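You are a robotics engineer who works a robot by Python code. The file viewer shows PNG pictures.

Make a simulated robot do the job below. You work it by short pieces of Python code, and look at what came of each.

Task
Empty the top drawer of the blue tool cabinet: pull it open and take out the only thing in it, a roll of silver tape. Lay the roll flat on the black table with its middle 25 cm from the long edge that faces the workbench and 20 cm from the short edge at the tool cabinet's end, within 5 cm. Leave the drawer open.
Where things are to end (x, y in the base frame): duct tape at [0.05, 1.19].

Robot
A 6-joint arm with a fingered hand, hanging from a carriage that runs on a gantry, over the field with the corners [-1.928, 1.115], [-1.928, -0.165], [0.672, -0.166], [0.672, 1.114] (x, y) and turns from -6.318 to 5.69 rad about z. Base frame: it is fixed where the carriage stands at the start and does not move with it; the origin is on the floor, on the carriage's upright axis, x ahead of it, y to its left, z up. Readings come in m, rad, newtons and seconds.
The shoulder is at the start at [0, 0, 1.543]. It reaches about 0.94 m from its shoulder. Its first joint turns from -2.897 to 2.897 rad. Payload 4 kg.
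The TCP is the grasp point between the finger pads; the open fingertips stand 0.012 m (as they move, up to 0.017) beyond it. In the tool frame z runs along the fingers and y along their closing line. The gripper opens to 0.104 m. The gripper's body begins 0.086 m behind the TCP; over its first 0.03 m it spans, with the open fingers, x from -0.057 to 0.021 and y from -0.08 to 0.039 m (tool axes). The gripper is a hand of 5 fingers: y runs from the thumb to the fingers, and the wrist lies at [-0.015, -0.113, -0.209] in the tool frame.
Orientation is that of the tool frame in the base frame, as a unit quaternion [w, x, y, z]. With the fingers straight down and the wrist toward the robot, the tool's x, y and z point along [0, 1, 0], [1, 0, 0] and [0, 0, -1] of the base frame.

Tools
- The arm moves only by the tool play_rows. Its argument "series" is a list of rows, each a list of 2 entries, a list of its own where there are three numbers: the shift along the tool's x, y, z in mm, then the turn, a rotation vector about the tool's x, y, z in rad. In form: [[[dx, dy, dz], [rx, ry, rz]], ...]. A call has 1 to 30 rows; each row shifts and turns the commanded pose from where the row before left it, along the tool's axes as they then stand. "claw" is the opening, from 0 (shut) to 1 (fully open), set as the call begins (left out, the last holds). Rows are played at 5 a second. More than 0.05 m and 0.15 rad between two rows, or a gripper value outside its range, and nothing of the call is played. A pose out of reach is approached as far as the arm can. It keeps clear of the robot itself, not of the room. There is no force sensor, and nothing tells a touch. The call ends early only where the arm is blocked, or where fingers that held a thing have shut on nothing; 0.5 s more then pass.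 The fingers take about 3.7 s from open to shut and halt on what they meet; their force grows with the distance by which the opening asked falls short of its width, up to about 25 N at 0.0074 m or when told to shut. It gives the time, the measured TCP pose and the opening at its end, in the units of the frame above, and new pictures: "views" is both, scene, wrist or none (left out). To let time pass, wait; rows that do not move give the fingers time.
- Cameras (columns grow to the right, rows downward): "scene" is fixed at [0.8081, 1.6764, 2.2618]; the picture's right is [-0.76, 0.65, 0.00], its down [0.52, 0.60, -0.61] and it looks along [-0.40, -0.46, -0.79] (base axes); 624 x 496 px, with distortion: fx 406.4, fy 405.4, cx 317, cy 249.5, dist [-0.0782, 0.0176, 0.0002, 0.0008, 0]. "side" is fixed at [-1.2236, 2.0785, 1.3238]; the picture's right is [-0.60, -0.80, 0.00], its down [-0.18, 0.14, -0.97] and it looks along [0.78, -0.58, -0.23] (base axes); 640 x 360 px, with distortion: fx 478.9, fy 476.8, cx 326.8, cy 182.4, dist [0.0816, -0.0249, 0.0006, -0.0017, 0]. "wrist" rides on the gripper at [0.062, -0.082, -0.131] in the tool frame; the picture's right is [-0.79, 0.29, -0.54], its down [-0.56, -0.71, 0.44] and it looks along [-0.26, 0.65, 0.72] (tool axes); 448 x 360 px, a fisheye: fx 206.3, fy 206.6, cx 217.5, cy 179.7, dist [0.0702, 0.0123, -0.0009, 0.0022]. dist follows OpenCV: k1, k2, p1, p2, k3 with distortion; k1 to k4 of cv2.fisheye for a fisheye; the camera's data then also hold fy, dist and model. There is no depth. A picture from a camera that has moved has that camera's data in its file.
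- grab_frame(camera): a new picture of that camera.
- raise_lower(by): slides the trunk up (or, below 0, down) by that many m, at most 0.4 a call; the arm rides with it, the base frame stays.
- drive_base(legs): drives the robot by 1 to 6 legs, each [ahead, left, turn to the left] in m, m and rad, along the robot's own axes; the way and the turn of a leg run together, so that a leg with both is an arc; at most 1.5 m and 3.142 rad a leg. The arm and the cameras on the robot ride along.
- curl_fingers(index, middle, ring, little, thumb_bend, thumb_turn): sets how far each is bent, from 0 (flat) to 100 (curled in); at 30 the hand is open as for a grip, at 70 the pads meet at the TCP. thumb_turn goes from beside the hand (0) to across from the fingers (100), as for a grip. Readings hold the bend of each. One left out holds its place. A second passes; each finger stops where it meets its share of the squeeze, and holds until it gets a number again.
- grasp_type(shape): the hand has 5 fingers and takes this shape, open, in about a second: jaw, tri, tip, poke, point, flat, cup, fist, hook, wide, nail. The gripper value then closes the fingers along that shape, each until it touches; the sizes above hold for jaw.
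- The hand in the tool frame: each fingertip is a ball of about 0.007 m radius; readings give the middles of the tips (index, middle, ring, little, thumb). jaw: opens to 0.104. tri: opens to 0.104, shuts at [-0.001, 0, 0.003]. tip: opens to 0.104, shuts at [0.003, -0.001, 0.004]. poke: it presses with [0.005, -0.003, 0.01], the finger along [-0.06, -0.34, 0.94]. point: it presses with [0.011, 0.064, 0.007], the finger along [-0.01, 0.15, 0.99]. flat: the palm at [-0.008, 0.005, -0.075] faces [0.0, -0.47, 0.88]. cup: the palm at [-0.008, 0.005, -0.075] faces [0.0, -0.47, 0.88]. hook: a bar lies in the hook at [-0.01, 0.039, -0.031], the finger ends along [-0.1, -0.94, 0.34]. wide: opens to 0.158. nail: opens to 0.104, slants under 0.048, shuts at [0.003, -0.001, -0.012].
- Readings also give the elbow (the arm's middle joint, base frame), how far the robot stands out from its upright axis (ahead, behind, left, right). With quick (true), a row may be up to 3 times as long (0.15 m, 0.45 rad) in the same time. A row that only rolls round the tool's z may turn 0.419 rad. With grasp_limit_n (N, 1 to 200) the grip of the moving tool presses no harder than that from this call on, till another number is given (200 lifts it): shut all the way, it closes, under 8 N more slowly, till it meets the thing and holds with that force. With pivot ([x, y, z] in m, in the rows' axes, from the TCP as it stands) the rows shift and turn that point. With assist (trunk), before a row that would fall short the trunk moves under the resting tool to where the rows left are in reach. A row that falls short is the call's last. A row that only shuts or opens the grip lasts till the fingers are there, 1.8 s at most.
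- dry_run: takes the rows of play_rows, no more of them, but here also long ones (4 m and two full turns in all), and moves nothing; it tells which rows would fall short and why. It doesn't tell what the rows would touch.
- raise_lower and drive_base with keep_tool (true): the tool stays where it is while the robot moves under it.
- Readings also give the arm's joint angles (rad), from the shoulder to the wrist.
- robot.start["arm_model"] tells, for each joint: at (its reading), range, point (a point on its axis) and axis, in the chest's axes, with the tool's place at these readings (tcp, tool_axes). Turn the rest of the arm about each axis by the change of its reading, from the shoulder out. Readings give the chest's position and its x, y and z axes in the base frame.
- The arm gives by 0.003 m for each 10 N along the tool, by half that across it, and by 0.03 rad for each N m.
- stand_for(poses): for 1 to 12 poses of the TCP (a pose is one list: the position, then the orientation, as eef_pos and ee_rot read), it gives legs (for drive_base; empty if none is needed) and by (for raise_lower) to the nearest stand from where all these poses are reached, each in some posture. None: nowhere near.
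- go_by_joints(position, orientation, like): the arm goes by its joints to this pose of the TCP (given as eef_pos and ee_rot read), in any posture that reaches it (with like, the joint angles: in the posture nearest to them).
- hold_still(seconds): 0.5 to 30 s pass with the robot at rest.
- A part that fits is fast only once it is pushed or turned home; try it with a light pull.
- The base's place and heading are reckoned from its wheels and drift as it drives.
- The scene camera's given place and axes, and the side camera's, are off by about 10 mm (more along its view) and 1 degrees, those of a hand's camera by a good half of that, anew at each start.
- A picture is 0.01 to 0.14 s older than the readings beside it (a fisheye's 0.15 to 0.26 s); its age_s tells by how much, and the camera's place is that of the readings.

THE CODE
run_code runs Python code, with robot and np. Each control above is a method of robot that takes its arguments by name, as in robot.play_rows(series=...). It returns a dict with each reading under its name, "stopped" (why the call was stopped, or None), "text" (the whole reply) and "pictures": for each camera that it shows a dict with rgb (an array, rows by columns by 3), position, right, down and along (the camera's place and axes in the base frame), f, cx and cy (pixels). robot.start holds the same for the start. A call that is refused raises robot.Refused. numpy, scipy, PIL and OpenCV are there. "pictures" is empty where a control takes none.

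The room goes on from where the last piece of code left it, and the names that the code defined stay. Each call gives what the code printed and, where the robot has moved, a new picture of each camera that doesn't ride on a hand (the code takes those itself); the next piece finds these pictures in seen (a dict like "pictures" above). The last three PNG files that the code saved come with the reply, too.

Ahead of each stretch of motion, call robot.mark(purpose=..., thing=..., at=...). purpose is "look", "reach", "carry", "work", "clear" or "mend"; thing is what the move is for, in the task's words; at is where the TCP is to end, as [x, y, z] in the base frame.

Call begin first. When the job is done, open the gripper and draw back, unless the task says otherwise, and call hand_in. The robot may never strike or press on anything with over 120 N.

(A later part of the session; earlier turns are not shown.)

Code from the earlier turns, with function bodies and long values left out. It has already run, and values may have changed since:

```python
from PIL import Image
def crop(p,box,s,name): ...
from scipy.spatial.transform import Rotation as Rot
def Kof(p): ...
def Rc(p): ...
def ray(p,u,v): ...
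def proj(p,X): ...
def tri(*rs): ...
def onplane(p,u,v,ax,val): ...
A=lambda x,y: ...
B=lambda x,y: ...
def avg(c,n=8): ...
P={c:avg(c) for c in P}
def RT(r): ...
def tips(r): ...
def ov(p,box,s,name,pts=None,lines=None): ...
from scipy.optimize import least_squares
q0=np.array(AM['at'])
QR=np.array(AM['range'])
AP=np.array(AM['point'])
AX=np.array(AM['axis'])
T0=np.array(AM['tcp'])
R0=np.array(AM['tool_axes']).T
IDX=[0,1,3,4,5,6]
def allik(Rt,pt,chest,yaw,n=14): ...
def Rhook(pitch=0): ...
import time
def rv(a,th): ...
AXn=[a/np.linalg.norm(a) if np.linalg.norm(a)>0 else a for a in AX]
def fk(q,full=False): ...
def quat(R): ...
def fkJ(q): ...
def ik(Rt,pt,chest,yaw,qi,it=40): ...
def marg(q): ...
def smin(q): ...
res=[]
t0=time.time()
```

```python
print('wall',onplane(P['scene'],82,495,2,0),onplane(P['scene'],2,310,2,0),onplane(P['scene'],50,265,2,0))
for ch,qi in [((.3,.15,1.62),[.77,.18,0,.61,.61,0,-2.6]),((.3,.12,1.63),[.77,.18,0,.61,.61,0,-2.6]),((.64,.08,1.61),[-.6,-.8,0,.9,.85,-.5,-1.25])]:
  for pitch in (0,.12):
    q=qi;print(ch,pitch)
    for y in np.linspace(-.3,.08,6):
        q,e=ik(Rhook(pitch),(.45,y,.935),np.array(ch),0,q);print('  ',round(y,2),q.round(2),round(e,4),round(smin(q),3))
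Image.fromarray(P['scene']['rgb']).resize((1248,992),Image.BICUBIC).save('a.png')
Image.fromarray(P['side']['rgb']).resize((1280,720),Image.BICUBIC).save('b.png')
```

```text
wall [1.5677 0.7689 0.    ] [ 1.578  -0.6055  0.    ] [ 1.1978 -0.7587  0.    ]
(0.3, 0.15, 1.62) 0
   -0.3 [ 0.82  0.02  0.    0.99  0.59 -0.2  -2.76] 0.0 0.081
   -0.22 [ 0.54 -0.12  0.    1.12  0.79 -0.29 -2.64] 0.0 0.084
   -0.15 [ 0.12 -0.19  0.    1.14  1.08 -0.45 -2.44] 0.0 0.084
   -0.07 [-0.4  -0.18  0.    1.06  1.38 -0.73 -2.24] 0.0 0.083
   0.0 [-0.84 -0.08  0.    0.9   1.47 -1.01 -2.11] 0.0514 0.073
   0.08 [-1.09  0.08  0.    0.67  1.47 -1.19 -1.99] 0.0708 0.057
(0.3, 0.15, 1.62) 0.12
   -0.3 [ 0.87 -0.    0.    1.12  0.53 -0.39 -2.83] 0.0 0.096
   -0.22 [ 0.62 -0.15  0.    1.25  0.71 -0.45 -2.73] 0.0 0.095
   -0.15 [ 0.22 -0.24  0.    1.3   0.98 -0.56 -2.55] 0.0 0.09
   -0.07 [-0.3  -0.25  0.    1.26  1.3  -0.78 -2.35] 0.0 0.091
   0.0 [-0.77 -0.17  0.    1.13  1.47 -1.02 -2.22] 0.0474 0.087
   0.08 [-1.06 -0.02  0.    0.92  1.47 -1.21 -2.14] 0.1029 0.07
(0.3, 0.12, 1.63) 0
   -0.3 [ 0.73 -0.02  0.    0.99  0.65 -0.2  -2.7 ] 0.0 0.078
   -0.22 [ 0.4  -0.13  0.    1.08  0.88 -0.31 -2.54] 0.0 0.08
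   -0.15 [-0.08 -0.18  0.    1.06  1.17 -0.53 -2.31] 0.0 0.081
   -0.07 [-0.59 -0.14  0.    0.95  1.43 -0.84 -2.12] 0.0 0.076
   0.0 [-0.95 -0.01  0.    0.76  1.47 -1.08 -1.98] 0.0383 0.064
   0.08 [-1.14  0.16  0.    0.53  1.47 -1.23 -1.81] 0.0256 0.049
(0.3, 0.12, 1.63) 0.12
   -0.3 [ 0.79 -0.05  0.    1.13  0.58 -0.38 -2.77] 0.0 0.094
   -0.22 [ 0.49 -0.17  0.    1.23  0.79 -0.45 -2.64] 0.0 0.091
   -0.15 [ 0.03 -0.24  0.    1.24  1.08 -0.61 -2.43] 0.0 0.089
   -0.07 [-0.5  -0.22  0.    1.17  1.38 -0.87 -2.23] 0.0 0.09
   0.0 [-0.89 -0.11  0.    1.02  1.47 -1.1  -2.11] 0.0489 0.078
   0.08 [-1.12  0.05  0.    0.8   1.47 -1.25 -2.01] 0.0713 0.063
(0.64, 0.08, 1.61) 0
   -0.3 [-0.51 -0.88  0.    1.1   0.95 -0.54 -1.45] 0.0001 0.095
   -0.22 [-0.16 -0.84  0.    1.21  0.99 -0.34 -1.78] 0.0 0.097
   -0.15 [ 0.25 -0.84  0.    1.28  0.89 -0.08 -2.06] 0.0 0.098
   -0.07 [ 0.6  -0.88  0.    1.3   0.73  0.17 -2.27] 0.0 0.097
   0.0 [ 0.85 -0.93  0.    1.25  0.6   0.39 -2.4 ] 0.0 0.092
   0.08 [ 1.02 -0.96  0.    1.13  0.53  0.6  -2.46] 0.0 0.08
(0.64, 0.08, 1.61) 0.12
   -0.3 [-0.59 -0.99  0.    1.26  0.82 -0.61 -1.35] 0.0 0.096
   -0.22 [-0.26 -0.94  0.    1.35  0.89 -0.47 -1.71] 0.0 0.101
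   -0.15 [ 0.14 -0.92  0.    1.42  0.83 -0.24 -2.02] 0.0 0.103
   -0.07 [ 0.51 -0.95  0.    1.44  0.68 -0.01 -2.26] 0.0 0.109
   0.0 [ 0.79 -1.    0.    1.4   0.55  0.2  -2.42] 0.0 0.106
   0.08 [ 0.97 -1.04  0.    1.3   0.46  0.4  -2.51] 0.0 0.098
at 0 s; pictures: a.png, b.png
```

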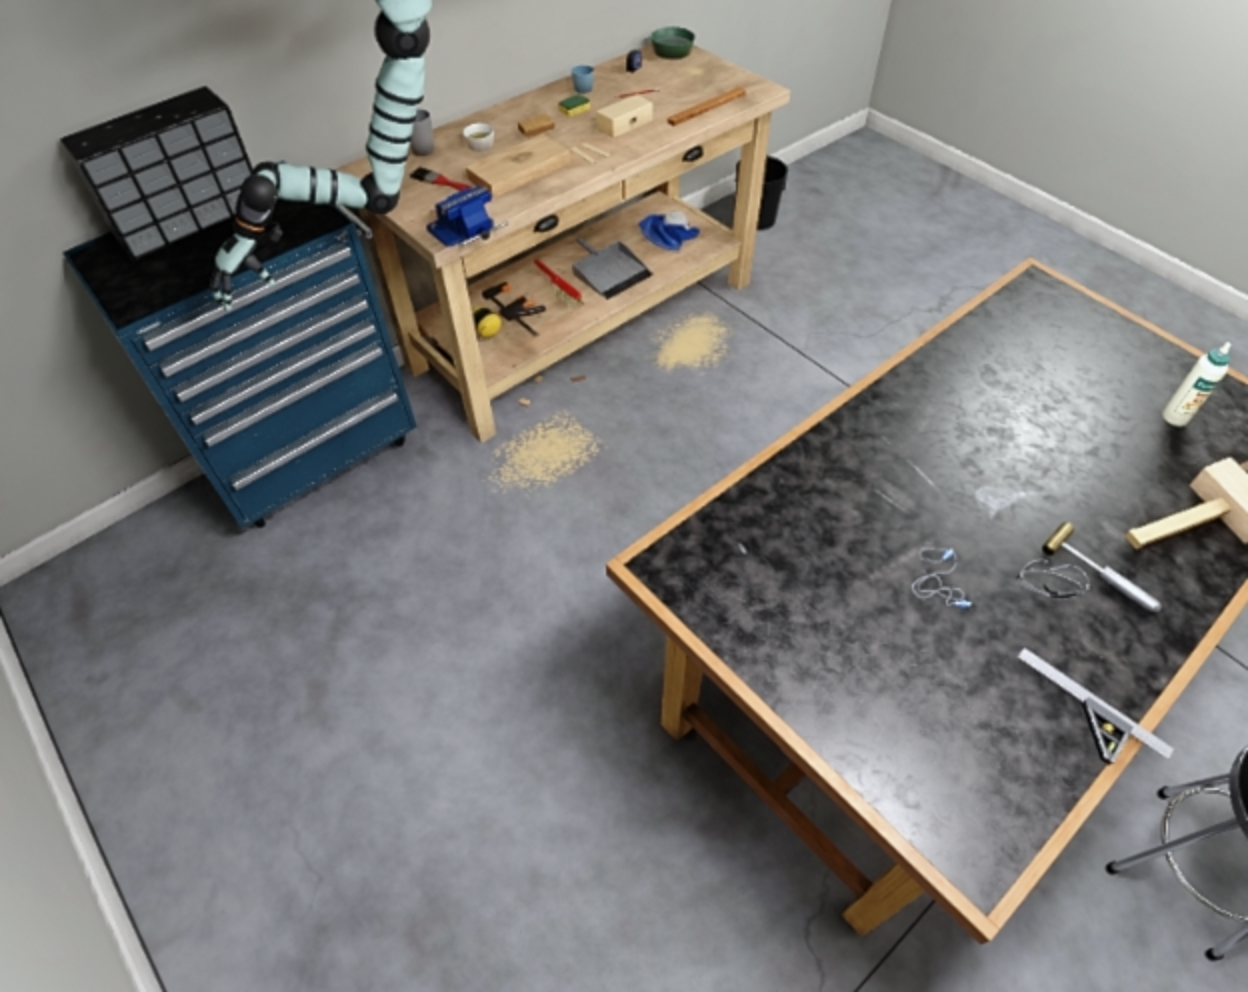

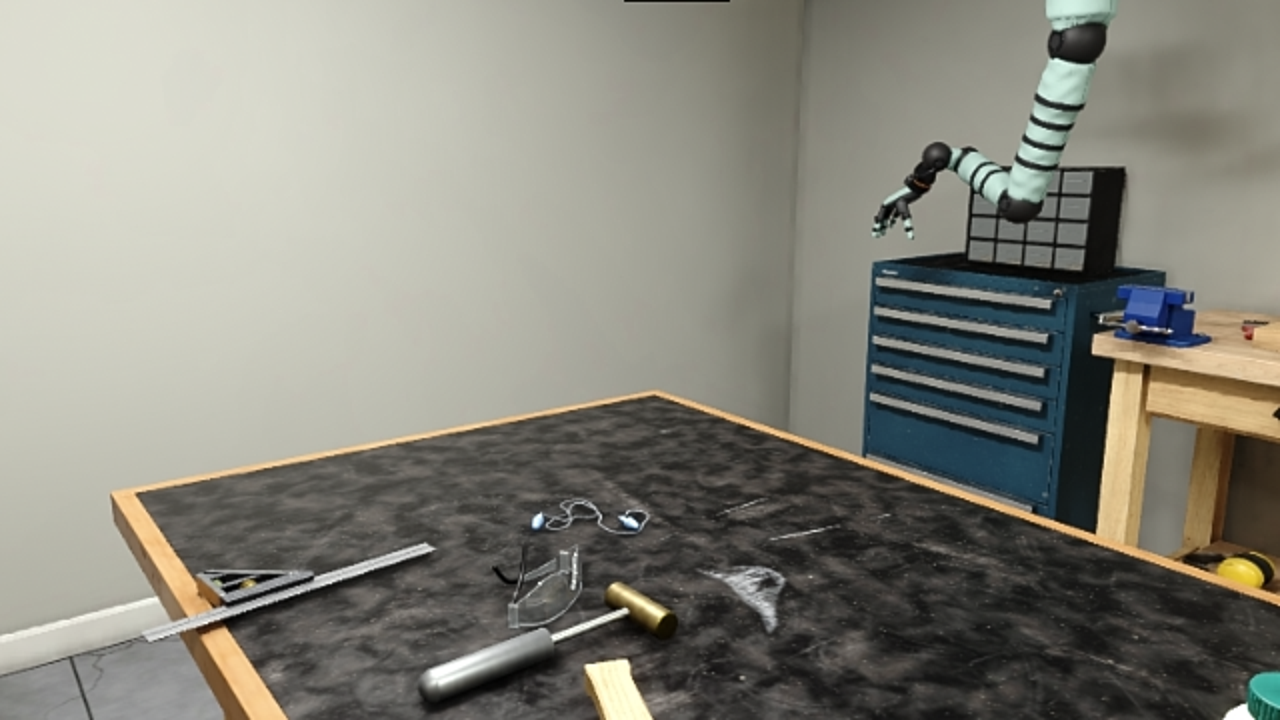

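```python
def show(r):
    print({k:r[k] for k in r if k not in('text','pictures','chest axes')})
robot.mark(purpose='reach',thing='top drawer of the blue tool cabinet',at=[0.45,-0.30,0.93])
r=robot.drive_base(legs=[[0.64,0.08,0]]); show(r)
r=robot.raise_lower(by=0.07); show(r)
P1={c:avg(c,4) for c in P}; r1=r
r=robot.grasp_type(shape='hook'); show(r); print(r['chest axes'])
P2={c:avg(c,4) for c in P}; r2=r
ov(P2['wrist'],(0,0,448,360),2,'c.png',tips(r))
```

```text
{'stopped': None, 'time_s': 3.7, 'eef_pos': [1.1367, 0.0335, 1.0877], 'ee_rot': [0.0, 0.706, 0.709, 0.0], 'finger_gap': 0.104, 'shape': 'jaw', 'bend': [30.0, 30.0, 30.0, 30.0, 30.0, 98.0], 'fingertips': [[0.0105, 0.058, 0.0028], [-0.01, 0.0599, 0.0041], [-0.0307, 0.0593, 0.0006], [-0.0551, 0.0558, -0.0182], [-0.0003, -0.0589, 0.0019]], 'joint angles': [0.354, 0.264, 0.0, 1.852, -1.25, -1.349, 0.955], 'elbow': [0.7623, 0.0339, 1.1859], 'trunk travel left (down, up)': [-0.493, 0.105], 'robot x, y, heading': [0.6394, 0.0824, 0.003], 'stands out': [0.576, 0.094, 0.094, 0.185], 'chest position': [0.6373, 0.0812, 1.5421]}
{'stopped': None, 'time_s': 5.1, 'eef_pos': [1.1365, 0.0331, 1.1585], 'ee_rot': [0.0, 0.706, 0.709, -0.001], 'finger_gap': 0.104, 'shape': 'jaw', 'bend': [30.0, 30.0, 30.0, 30.0, 30.0, 98.0], 'fingertips': [[0.0105, 0.058, 0.0028], [-0.01, 0.0599, 0.0041], [-0.0307, 0.0593, 0.0006], [-0.0551, 0.0558, -0.0182], [-0.0003, -0.0589, 0.0019]], 'joint angles': [0.354, 0.264, 0.0, 1.85, -1.251, -1.349, 0.956], 'elbow': [0.7648, 0.033, 1.2583], 'trunk travel left (down, up)': [-0.563, 0.035], 'robot x, y, heading': [0.6397, 0.0825, 0.003], 'stands out': [0.576, 0.094, 0.094, 0.185], 'chest position': [0.636, 0.081, 1.6115]}
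{'stopped': None, 'time_s': 6.7, 'eef_pos': [1.1365, 0.0331, 1.1589], 'ee_rot': [0.0, 0.706, 0.709, 0.0], 'finger_gap': 0.04, 'shape': 'hook', 'bend': [57.0, 51.0, 56.0, 62.0, 75.0, 12.0], 'fingertips': [[0.0087, 0.0347, -0.0157], [-0.0096, 0.0382, -0.0086], [-0.0292, 0.0329, -0.0149], [-0.0481, 0.0254, -0.0274], [0.0488, 0.0495, -0.0422]], 'joint angles': [0.354, 0.264, 0.0, 1.852, -1.253, -1.349, 0.958], 'elbow': [0.7648, 0.033, 1.2583], 'trunk travel left (down, up)': [-0.563, 0.035], 'robot x, y, heading': [0.6397, 0.0825, 0.003], 'stands out': [0.578, 0.094, 0.094, 0.185], 'chest position': [0.6359, 0.0811, 1.6114]}
[[1.0, 0.0031, 0.0], [-0.0031, 1.0, 0.0], [0.0, 0.0, 1.0]]
at 7 s; pictures: scene, side, c.png
```

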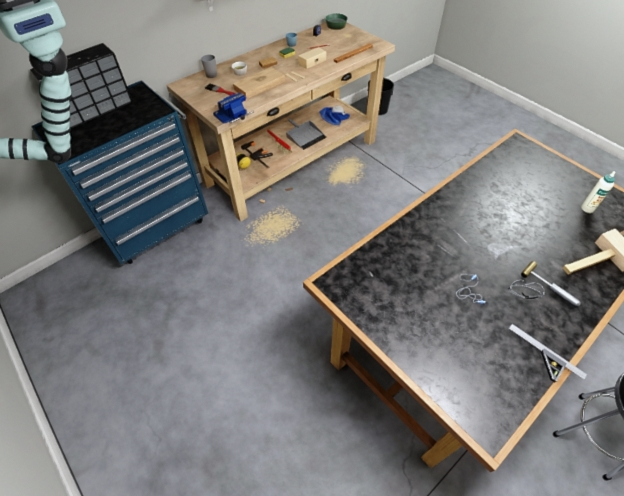

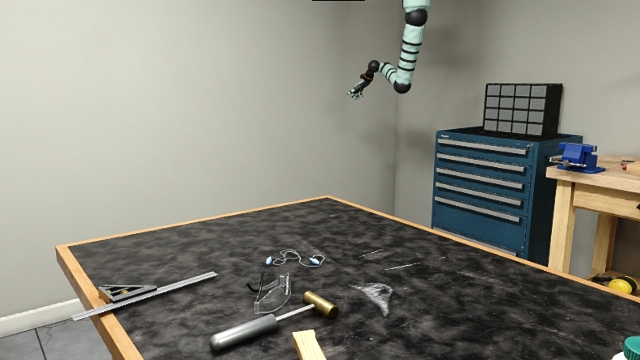

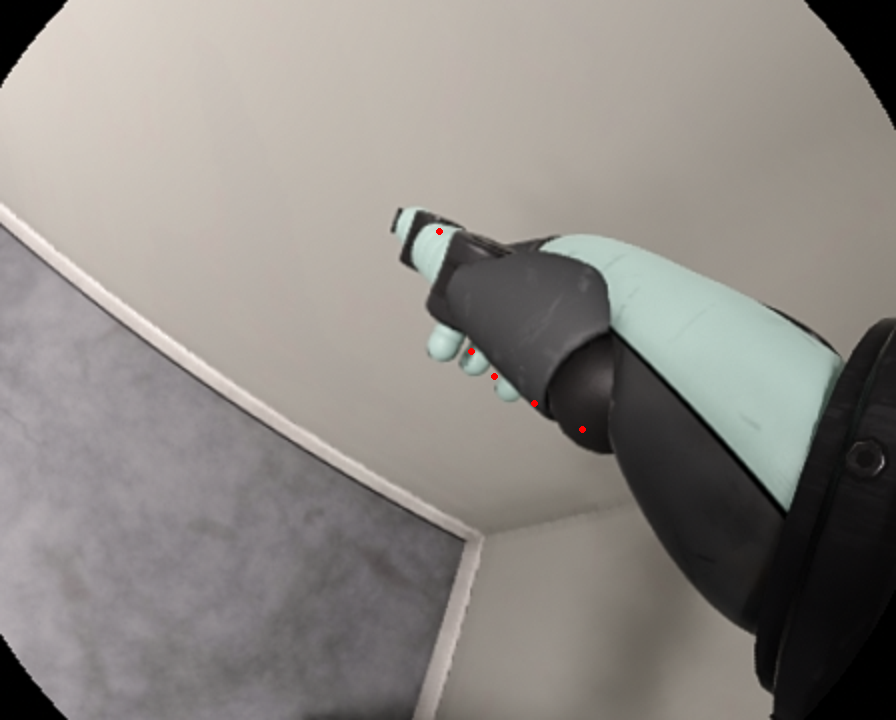

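```python
def chest(r): return np.array(r['chest position']),float(np.arctan2(r['chest axes'][0][1],r['chest axes'][0][0]))
def fkw(q,r):
    c,yaw=chest(r);Rz=rv([0,0,1],yaw);R,t=fk(q);return Rz@R,Rz@t+c
def rows_of(poses,start):
    R,t=start;rows=[]
    for Rn,tn in poses:
        rows.append([(R.T@(tn-t)*1000).round(2).tolist(),Rot.from_matrix(R.T@Rn).as_rotvec().round(5).tolist()]);R,t=Rn,tn
    return rows
def ease(n,k=3):
    w=np.minimum(1,np.minimum(np.arange(1,n+1),np.arange(n,0,-1))/k);return np.cumsum(w)/w.sum()
def rowmax(rows): return max(np.linalg.norm(a) for a,b in rows),max(np.linalg.norm(b) for a,b in rows)
c,yaw=chest(r)
qa,e=ik(*RT(r),c,yaw,r['joint angles']);print(qa,e)
pre=np.array([.45,-.17,.925])
qb,e=ik(Rhook(),pre,c,yaw,[.2,-.84,0,1.25,.9,-.1,-2.]);print(qb,e)
poses=[fkw(qa+(qb-qa)*s,r) for s in ease(30)]
poses[-1]=(Rhook(),pre)
for R,t in poses[::2]: print(t,R[:,2])
rows=rows_of(poses,RT(r));print(rowmax(rows))
print(robot.dry_run(series=rows)['text'])
```

```text
[ 0.3584  0.274   0.      1.8496 -1.2937 -1.349   0.9956] 4.216355497409602e-05
[ 0.1268 -0.8006  0.      1.1999  0.9288 -0.1436 -1.9636] 1.0682959024593746e-05
[1.1343 0.0373 1.1525] [-0.0062  0.0083 -0.9999]
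[1.123  0.0559 1.121 ] [-0.0298  0.0432 -0.9986]
[1.108  0.0721 1.0832] [-0.0432  0.067  -0.9968]
[1.09   0.081  1.0443] [-0.0457  0.0674 -0.9967]
[1.0673 0.0824 1.0037] [-0.0439  0.0402 -0.9982]
[1.0378 0.0762 0.9619] [-0.0451 -0.0172 -0.9988]
[0.9995 0.0629 0.9204] [-0.0559 -0.1055 -0.9929]
[0.9512 0.043  0.8816] [-0.0801 -0.2219 -0.9718]
[0.8926 0.0174 0.8486] [-0.1171 -0.3602 -0.9255]
[ 0.8244 -0.0125  0.825 ] [-0.1603 -0.5107 -0.8447]
[ 0.7489 -0.0455  0.814 ] [-0.1977 -0.661  -0.7238]
[ 0.6693 -0.0796  0.8181] [-0.2135 -0.7974 -0.5644]
[ 0.5901 -0.113   0.8384] [-0.192  -0.9062 -0.3768]
[ 0.5156 -0.1438  0.8748] [-0.1217 -0.9761 -0.1802]
[ 0.4602 -0.166   0.9158] [-0.0236 -0.9993 -0.0277]
(np.float64(44.36150245426771), np.float64(0.16222654869040393))
every row is in reach
fingertips at the last pose, as now bent (base frame): [[0.441, -0.154, 0.89], [0.46, -0.16, 0.887], [0.479, -0.154, 0.892], [0.499, -0.141, 0.899], [0.401, -0.127, 0.876]]
at 7 s; pictures: scene, side
```

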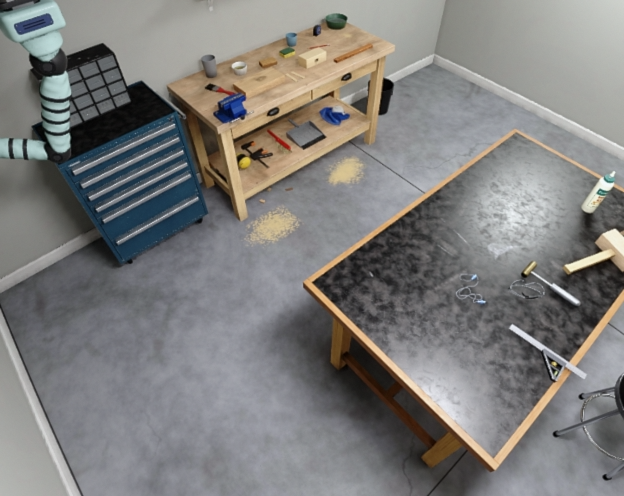

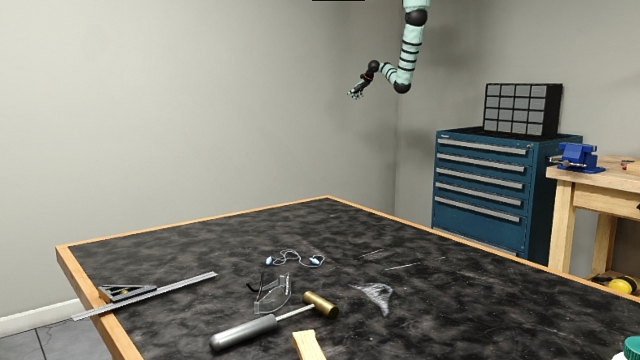

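```python
from scipy.spatial.transform import Slerp
def resample(dense,n,k=3):
    d=[0]
    for (Ra,ta),(Rb,tb) in zip(dense[:-1],dense[1:]):
        d.append(d[-1]+max(np.linalg.norm(tb-ta)/.05,Rot.from_matrix(Ra.T@Rb).magnitude()/.15)+1e-9)
    d=np.array(d);sl=Slerp(d,Rot.from_matrix([p[0] for p in dense]));T=np.array([p[1] for p in dense])
    ss=np.minimum(ease(n,k)*d[-1],d[-1])
    return [(sl(s).as_matrix(),np.array([np.interp(s,d,T[:,i]) for i in range(3)])) for s in ss]
def track(poses,r,pr=3):
    c,yaw=chest(r);q=np.array(r['joint angles']);worst=0;out=[]
    for i,(R,t) in enumerate(poses):
        qn,e=ik(R,t,c,yaw,q);dq=np.abs(qn-q).max();q=qn;worst=max(worst,e);out.append((e,dq,marg(q),smin(q)))
        if pr and (i%pr==0 or i==len(poses)-1): print(i,t.round(3),q.round(2),round(e,4),round(dq,2),round(smin(q),3))
    o=np.array(out);return o[:,0].max(),o[:,1].max(),o[:,2].min(),o[:,3].min()
pre=np.array([.45,-.175,.915])
qb,e=ik(Rhook(),pre,c,yaw,qb)
dense=[]
for s in np.linspace(0,1,100):
    R,t=fkw(qa+(qb-qa)*s,r); t=t.copy(); t[2]=pre[2]+(r['eef_pos'][2]-pre[2])*(1-s)**2.3; dense.append((R,t))
poses=resample(dense,30,2);poses[-1]=(Rhook(),pre)
rows=rows_of(poses,RT(r));m=rowmax(rows);print(m);tk=track(poses,r);print(tk)
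d=robot.dry_run(series=rows)['text'];print(d)
if m[0]<50 and m[1]<.15 and tk[0]<1e-3 and tk[1]<.35 and d.startswith('every'):
    r=robot.play_rows(series=rows);show(r);cmd=poses[-1]
    P3={c:avg(c) for c in P}; r3=r
    ov(P3['wrist'],(0,0,448,360),3,'c.png',tips(r))
```

```text
(np.float64(31.803866117187702), np.float64(0.09540009853244387))
0 [1.132 0.042 1.146] [ 0.35  0.25  0.    1.83 -1.24 -1.32  0.92] 0.0 0.03 0.025
3 [1.098 0.081 1.067] [ 0.32  0.09  0.    1.74 -0.94 -1.14  0.51] 0.0 0.14 0.052
6 [1.033 0.079 1.   ] [ 0.3  -0.11  0.    1.75 -0.63 -1.04  0.07] 0.0 0.15 0.062
9 [0.951 0.048 0.964] [ 0.26 -0.32  0.    1.84 -0.28 -1.02 -0.37] 0.0 0.15 0.056
12 [0.865 0.011 0.945] [ 0.19 -0.49  0.    1.9   0.07 -0.97 -0.77] 0.0 0.13 0.048
15 [ 0.779 -0.028  0.932] [ 0.08 -0.63  0.    1.9   0.38 -0.88 -1.08] 0.0 0.1 0.03
18 [ 0.692 -0.067  0.924] [-0.16 -0.75  0.    1.84  0.65 -0.79 -1.22] 0.0042 0.06 0.0
21 [ 0.609 -0.104  0.919] [ 0.23 -0.8   0.    1.73  0.6  -0.53 -1.68] 0.0001 0.09 0.029
24 [ 0.537 -0.136  0.916] [ 0.15 -0.83  0.    1.54  0.76 -0.38 -1.79] 0.0 0.07 0.062
27 [ 0.476 -0.163  0.915] [ 0.11 -0.8   0.    1.29  0.88 -0.22 -1.89] 0.0 0.09 0.091
29 [ 0.45  -0.175  0.915] [ 0.1  -0.77  0.    1.13  0.93 -0.14 -1.92] 0.0 0.06 0.089
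(np.float64(0.004223434479142993), np.float64(0.8772397641026777), np.float64(0.22753455611365792), np.float64(8.094813454262456e-10))
would fall short: row 19, 20, 21, 22, 23, 24, 25 (row 19: the arm can't take that pose from this posture; short by 0.016 m and 0.052 rad; another posture of the arm reaches the last pose; with assist the robot looks for a place from which the rows are in reach)
fingertips at the last pose, as now bent (base frame): [[0.441, -0.159, 0.88], [0.46, -0.165, 0.877], [0.479, -0.159, 0.882], [0.499, -0.146, 0.89], [0.401, -0.132, 0.866]]
at 7 s; pictures: scene, side
```

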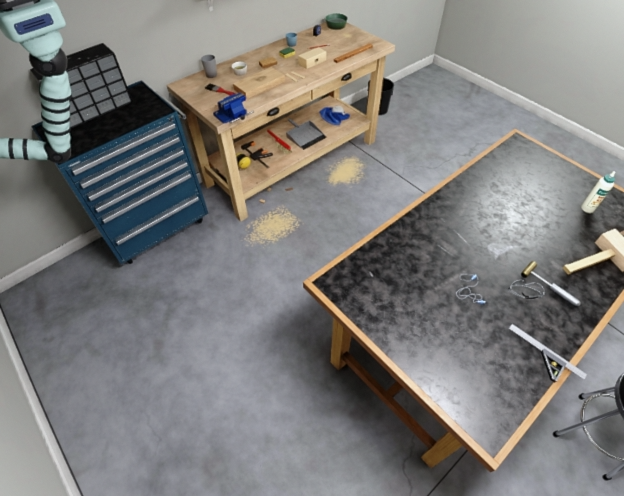

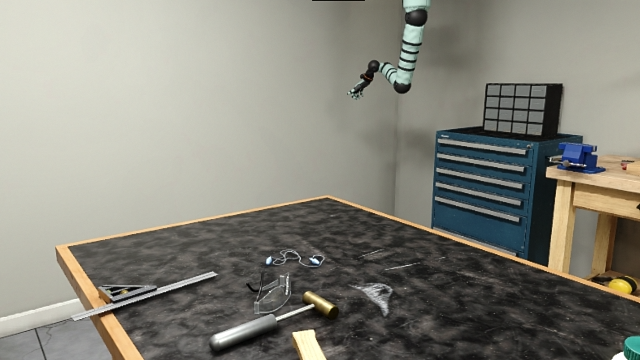

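```python
hump=np.array([0,-.17,0,.33,0,-.1,0])
dense=[fkw(qa+(qb-qa)*s+hump*np.sin(np.pi*s**1.4),r) for s in np.linspace(0,1,200)]
poses=resample(dense,26,3);poses[-1]=(Rhook(),pre)
rows=rows_of(poses,RT(r));m=rowmax(rows);print(m);tk=track(poses,r,2);print(tk)
d=robot.dry_run(series=rows)['text'];print(d)
if m[0]<50 and m[1]<.15 and tk[0]<1e-3 and tk[1]<.35 and d.startswith('every'):
    r=robot.play_rows(series=rows);show(r);cmd=poses[-1]
    P3={c:avg(c) for c in P}; r3=r
    ov(P3['wrist'],(0,0,448,360),3,'c.png',tips(r))
```

```text
(np.float64(39.941950378017346), np.float64(0.11983091003576665))
0 [1.132 0.04  1.148] [ 0.35  0.25  0.    1.84 -1.25 -1.33  0.94] 0.0002 0.02 0.024
2 [1.104 0.07  1.097] [ 0.33  0.11  0.    1.82 -1.01 -1.21  0.63] 0.0 0.19 0.039
4 [1.054 0.086 1.036] [ 0.29 -0.08  0.    1.81 -0.71 -1.08  0.23] 0.0 0.2 0.054
6 [0.995 0.078 0.984] [ 0.26 -0.25  0.    1.82 -0.44 -0.96 -0.12] 0.0 0.17 0.062
8 [0.931 0.055 0.941] [ 0.23 -0.39  0.    1.8  -0.21 -0.85 -0.43] 0.0 0.14 0.059
10 [0.866 0.025 0.907] [ 0.21 -0.5   0.    1.76 -0.01 -0.75 -0.68] 0.0 0.12 0.048
12 [ 0.798 -0.008  0.881] [ 0.19 -0.58  0.    1.71  0.16 -0.66 -0.91] 0.0 0.11 0.03
14 [ 0.728 -0.042  0.864] [ 0.17 -0.64  0.    1.63  0.32 -0.57 -1.12] 0.0 0.1 0.009
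16 [ 0.657 -0.076  0.856] [ 0.15 -0.68  0.    1.54  0.47 -0.47 -1.31] 0.0001 0.09 0.014
18 [ 0.593 -0.107  0.859] [ 0.14 -0.71  0.    1.44  0.6  -0.38 -1.48] 0.0 0.08 0.038
20 [ 0.537 -0.133  0.871] [ 0.12 -0.74  0.    1.33  0.72 -0.3  -1.64] 0.0 0.08 0.061
22 [ 0.489 -0.156  0.89 ] [ 0.11 -0.75  0.    1.23  0.83 -0.22 -1.78] 0.0 0.07 0.083
24 [ 0.456 -0.172  0.911] [ 0.1  -0.77  0.    1.15  0.92 -0.16 -1.9 ] 0.0 0.04 0.09
25 [ 0.45  -0.175  0.915] [ 0.1  -0.77  0.    1.13  0.93 -0.14 -1.92] 0.0001 0.02 0.089
(np.float64(0.0001939416622149924), np.float64(0.1973160637944963), np.float64(0.21362641757959722), np.float64(0.002283573679196709))
every row is in reach
fingertips at the last pose, as now bent (base frame): [[0.441, -0.159, 0.88], [0.46, -0.165, 0.877], [0.479, -0.159, 0.882], [0.499, -0.146, 0.89], [0.401, -0.132, 0.866]]
{'stopped': None, 'time_s': 13.2, 'eef_pos': [0.449, -0.173, 0.9143], 'ee_rot': [0.001, 0.0, 0.707, -0.707], 'finger_gap': 0.04, 'shape': 'hook', 'bend': [59.0, 53.0, 58.0, 67.0, 76.0, 13.0], 'fingertips': [[0.0088, 0.0329, -0.0159], [-0.0101, 0.0374, -0.0106], [-0.0288, 0.0307, -0.0164], [-0.0481, 0.0209, -0.0302], [0.0488, 0.0495, -0.0422]], 'joint angles': [0.106, -0.763, 0.0, 1.119, 0.929, -0.133, -1.916], 'elbow': [0.4045, 0.103, 1.3153], "joints allow a turn about the tool's z of": [0.698, -0.873], 'trunk travel left (down, up)': [-0.563, 0.035], 'robot x, y, heading': [0.6397, 0.0825, 0.003], 'stands out': [0.296, 0.301, 0.094, 0.253], 'chest position': [0.636, 0.0812, 1.612]}
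at 13 s; pictures: scene, side, c.png
```

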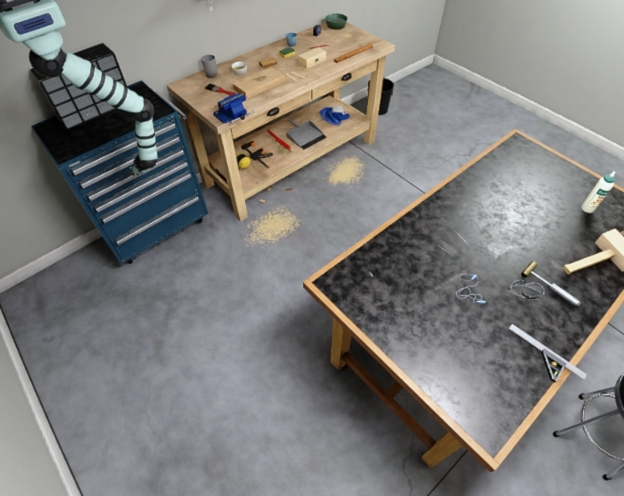

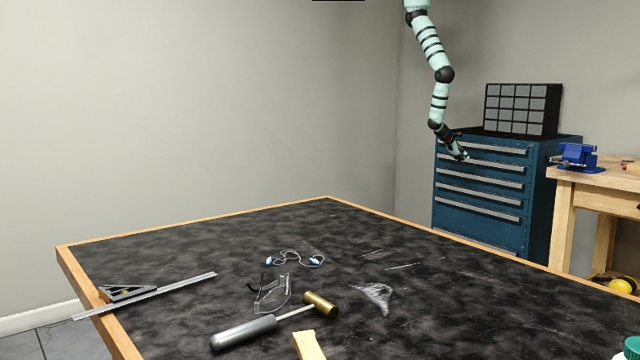

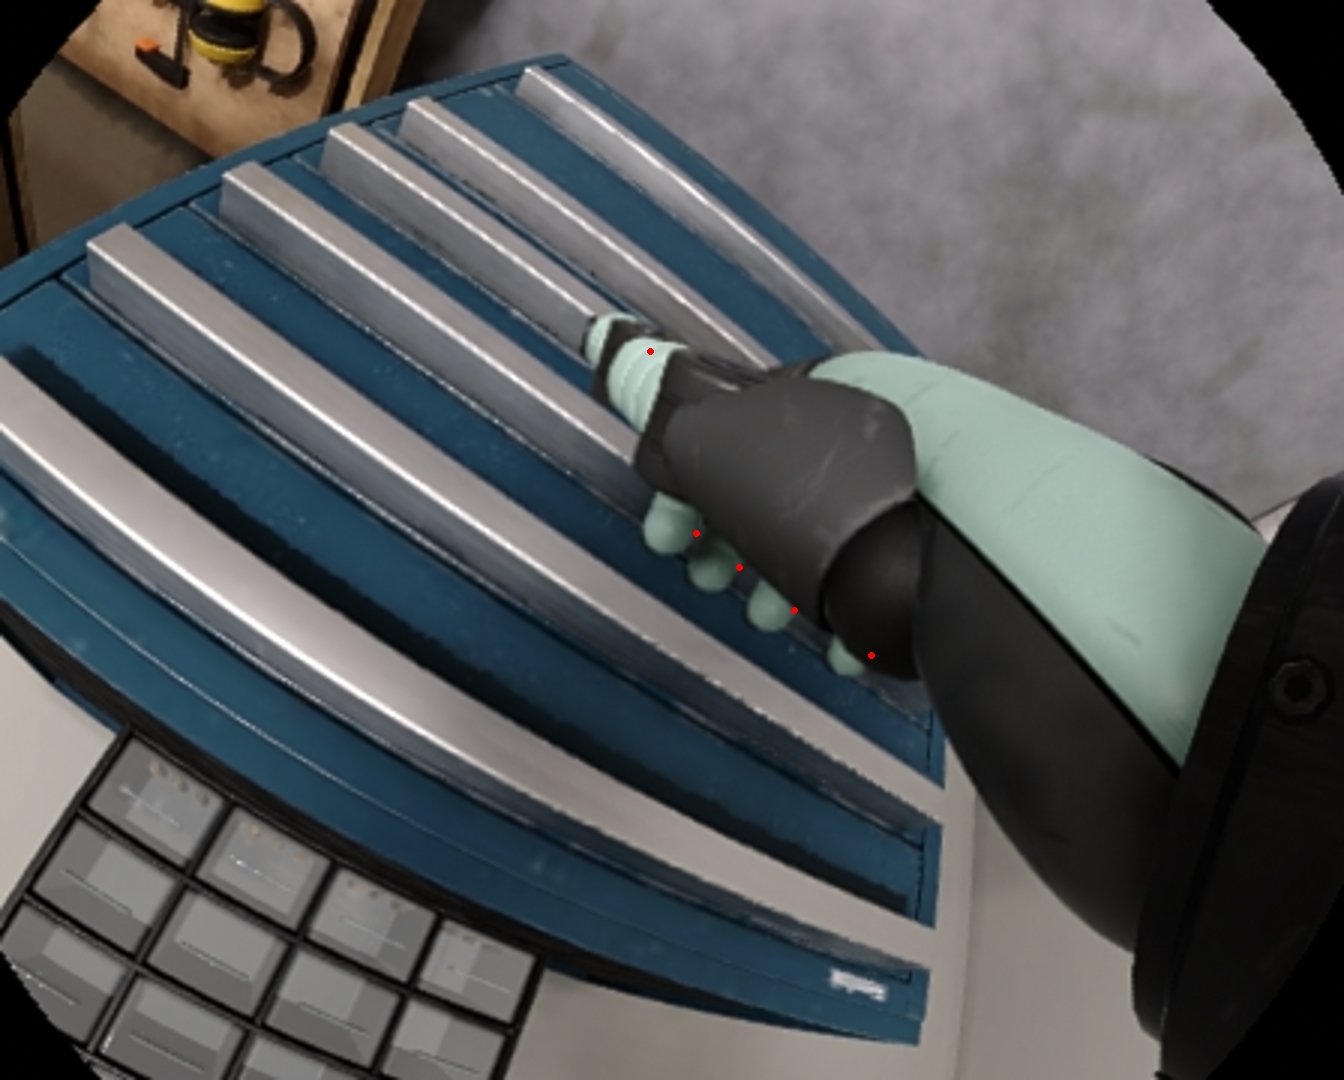

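```python
crop(P3['wrist'],(0,10,190,170),7,'a.png')
crop(P3['wrist'],(190,150,330,360),6,'b.png')
ov(P3['side'],(425,115,545,225),10,'c.png',tips(r3))
```

```text
at 13 s; pictures: a.png, b.png, c.png
```

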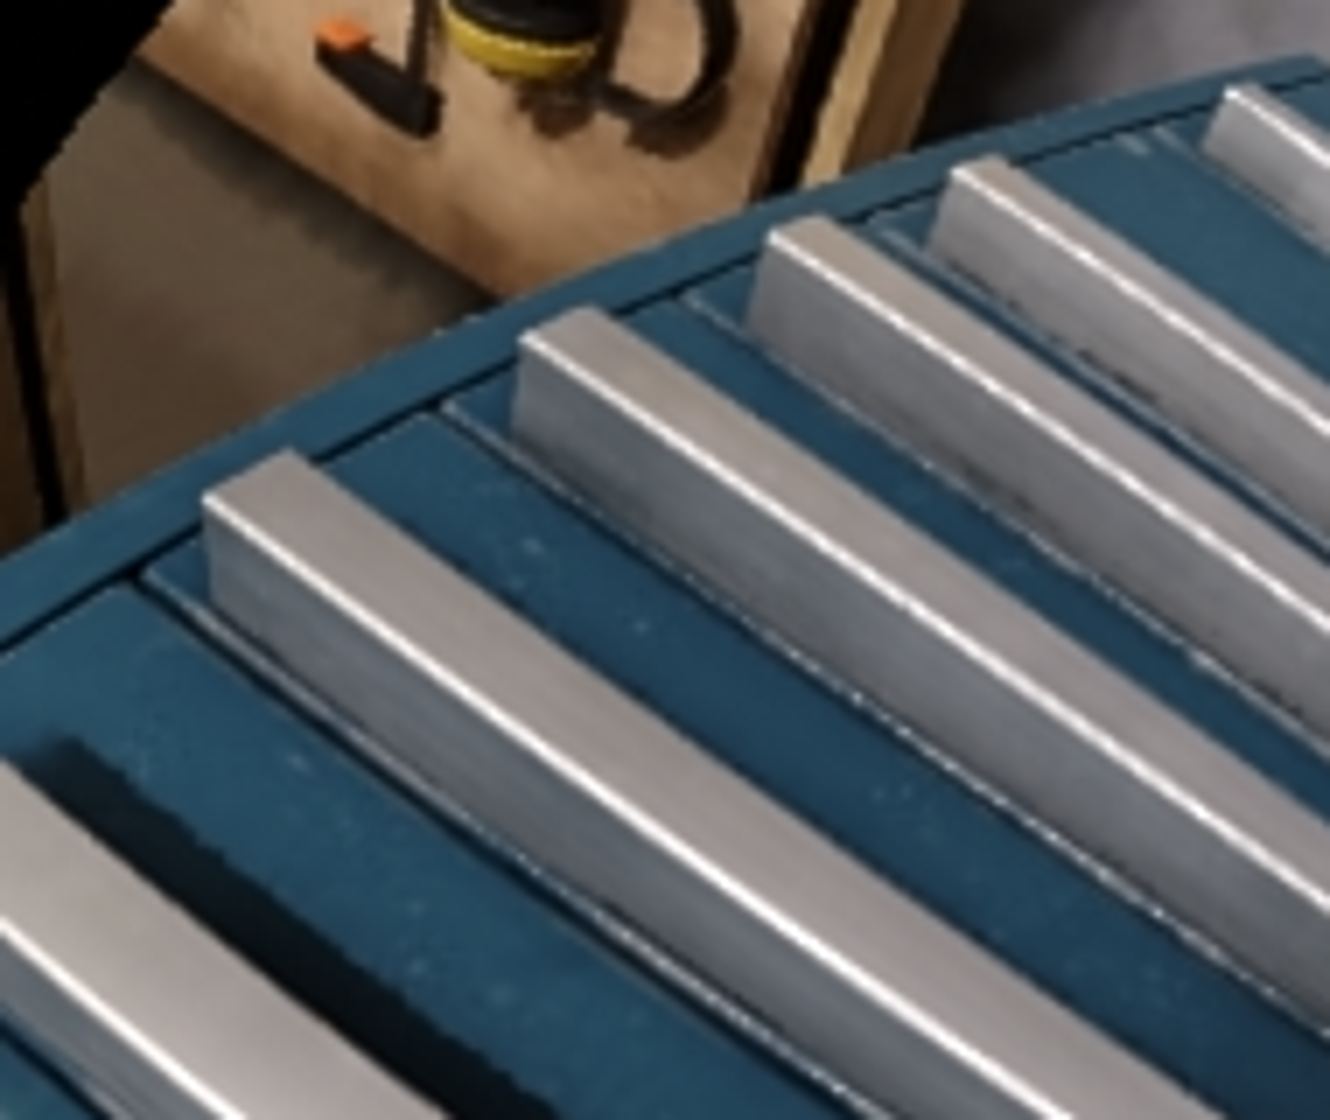

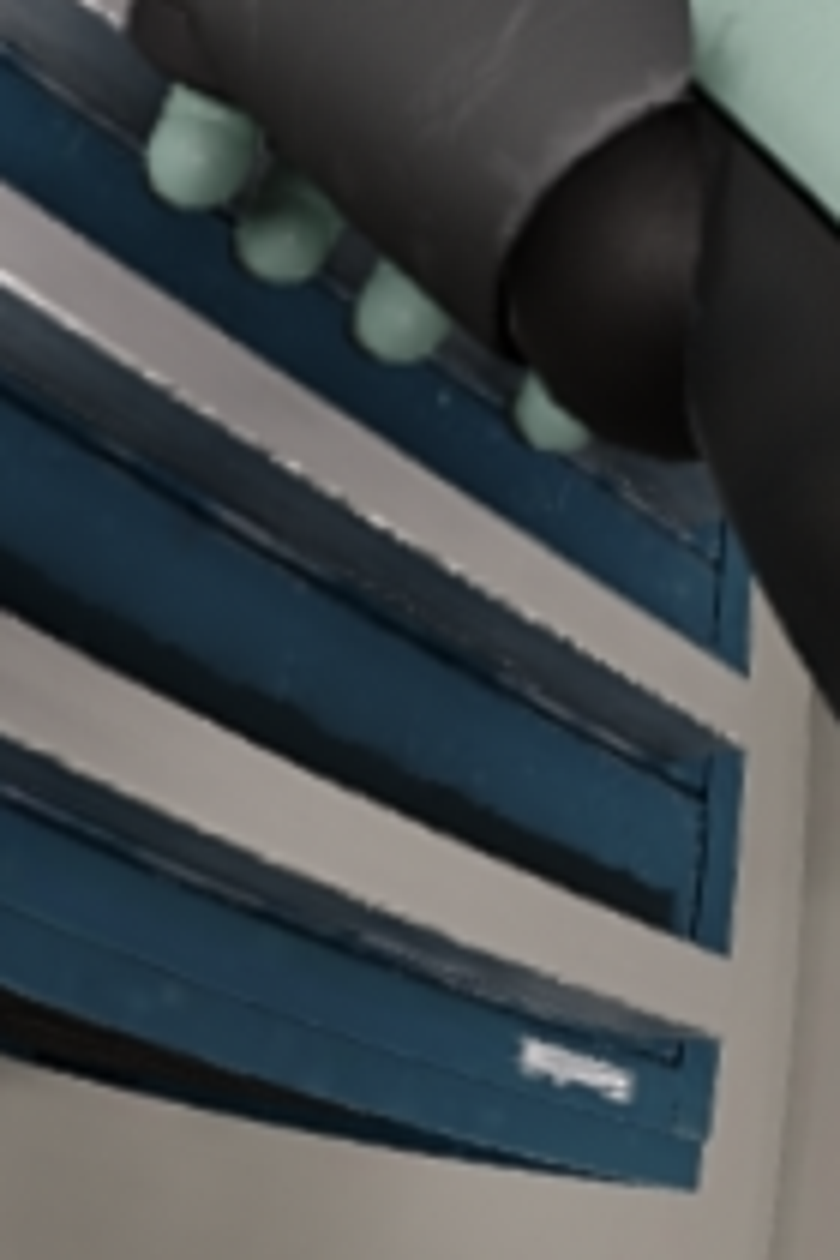

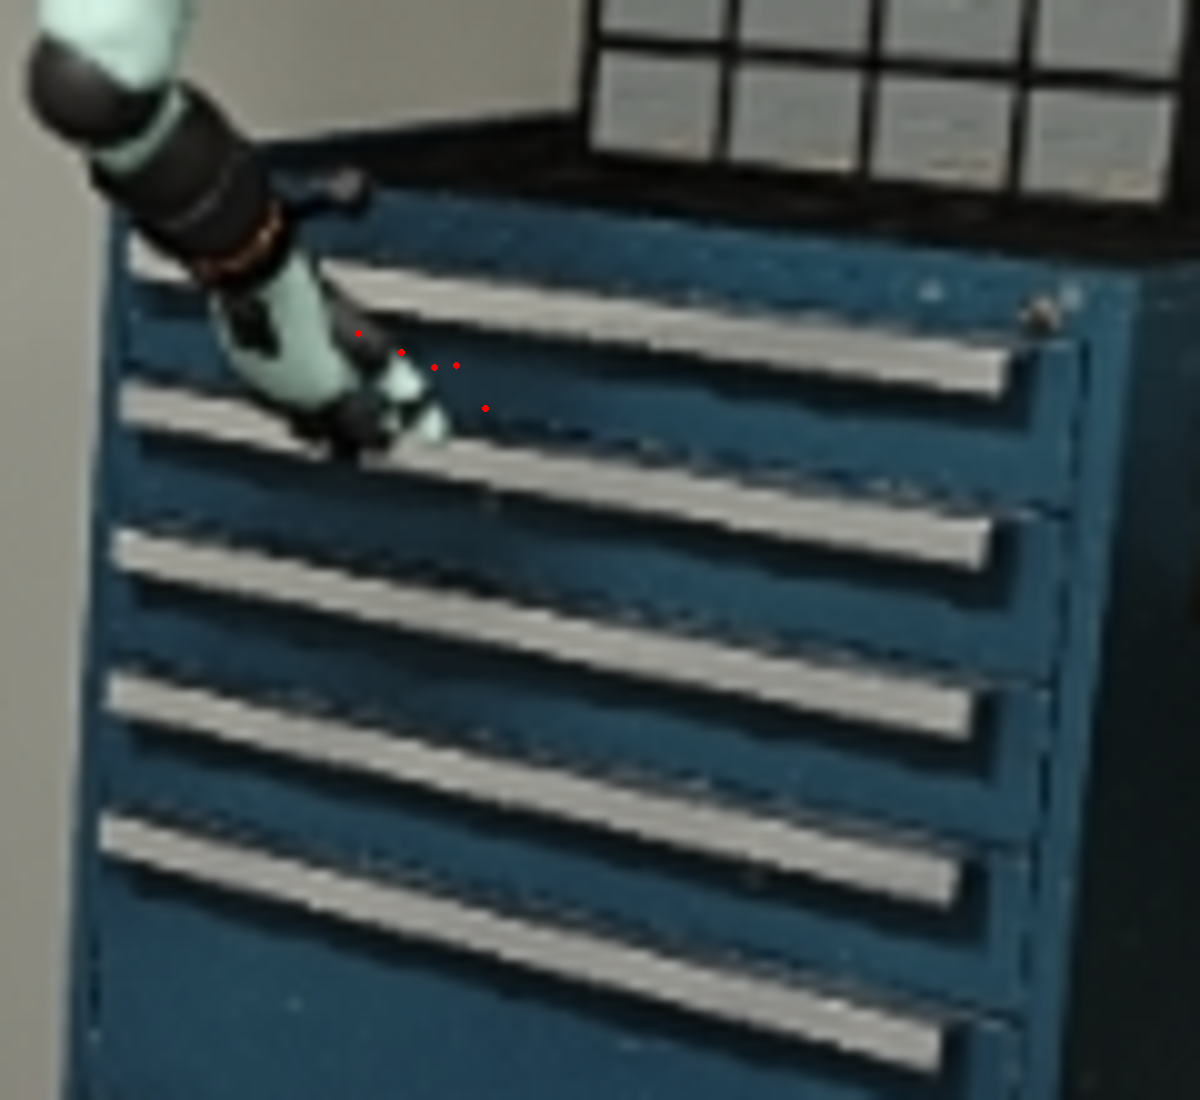

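```python
ov(P3['scene'],(50,100,215,270),7,'d.png',tips(r3))
crop(P['wrist'],(120,220,400,360),5,'e.png')
```

```text
at 13 s; pictures: d.png, e.png
```

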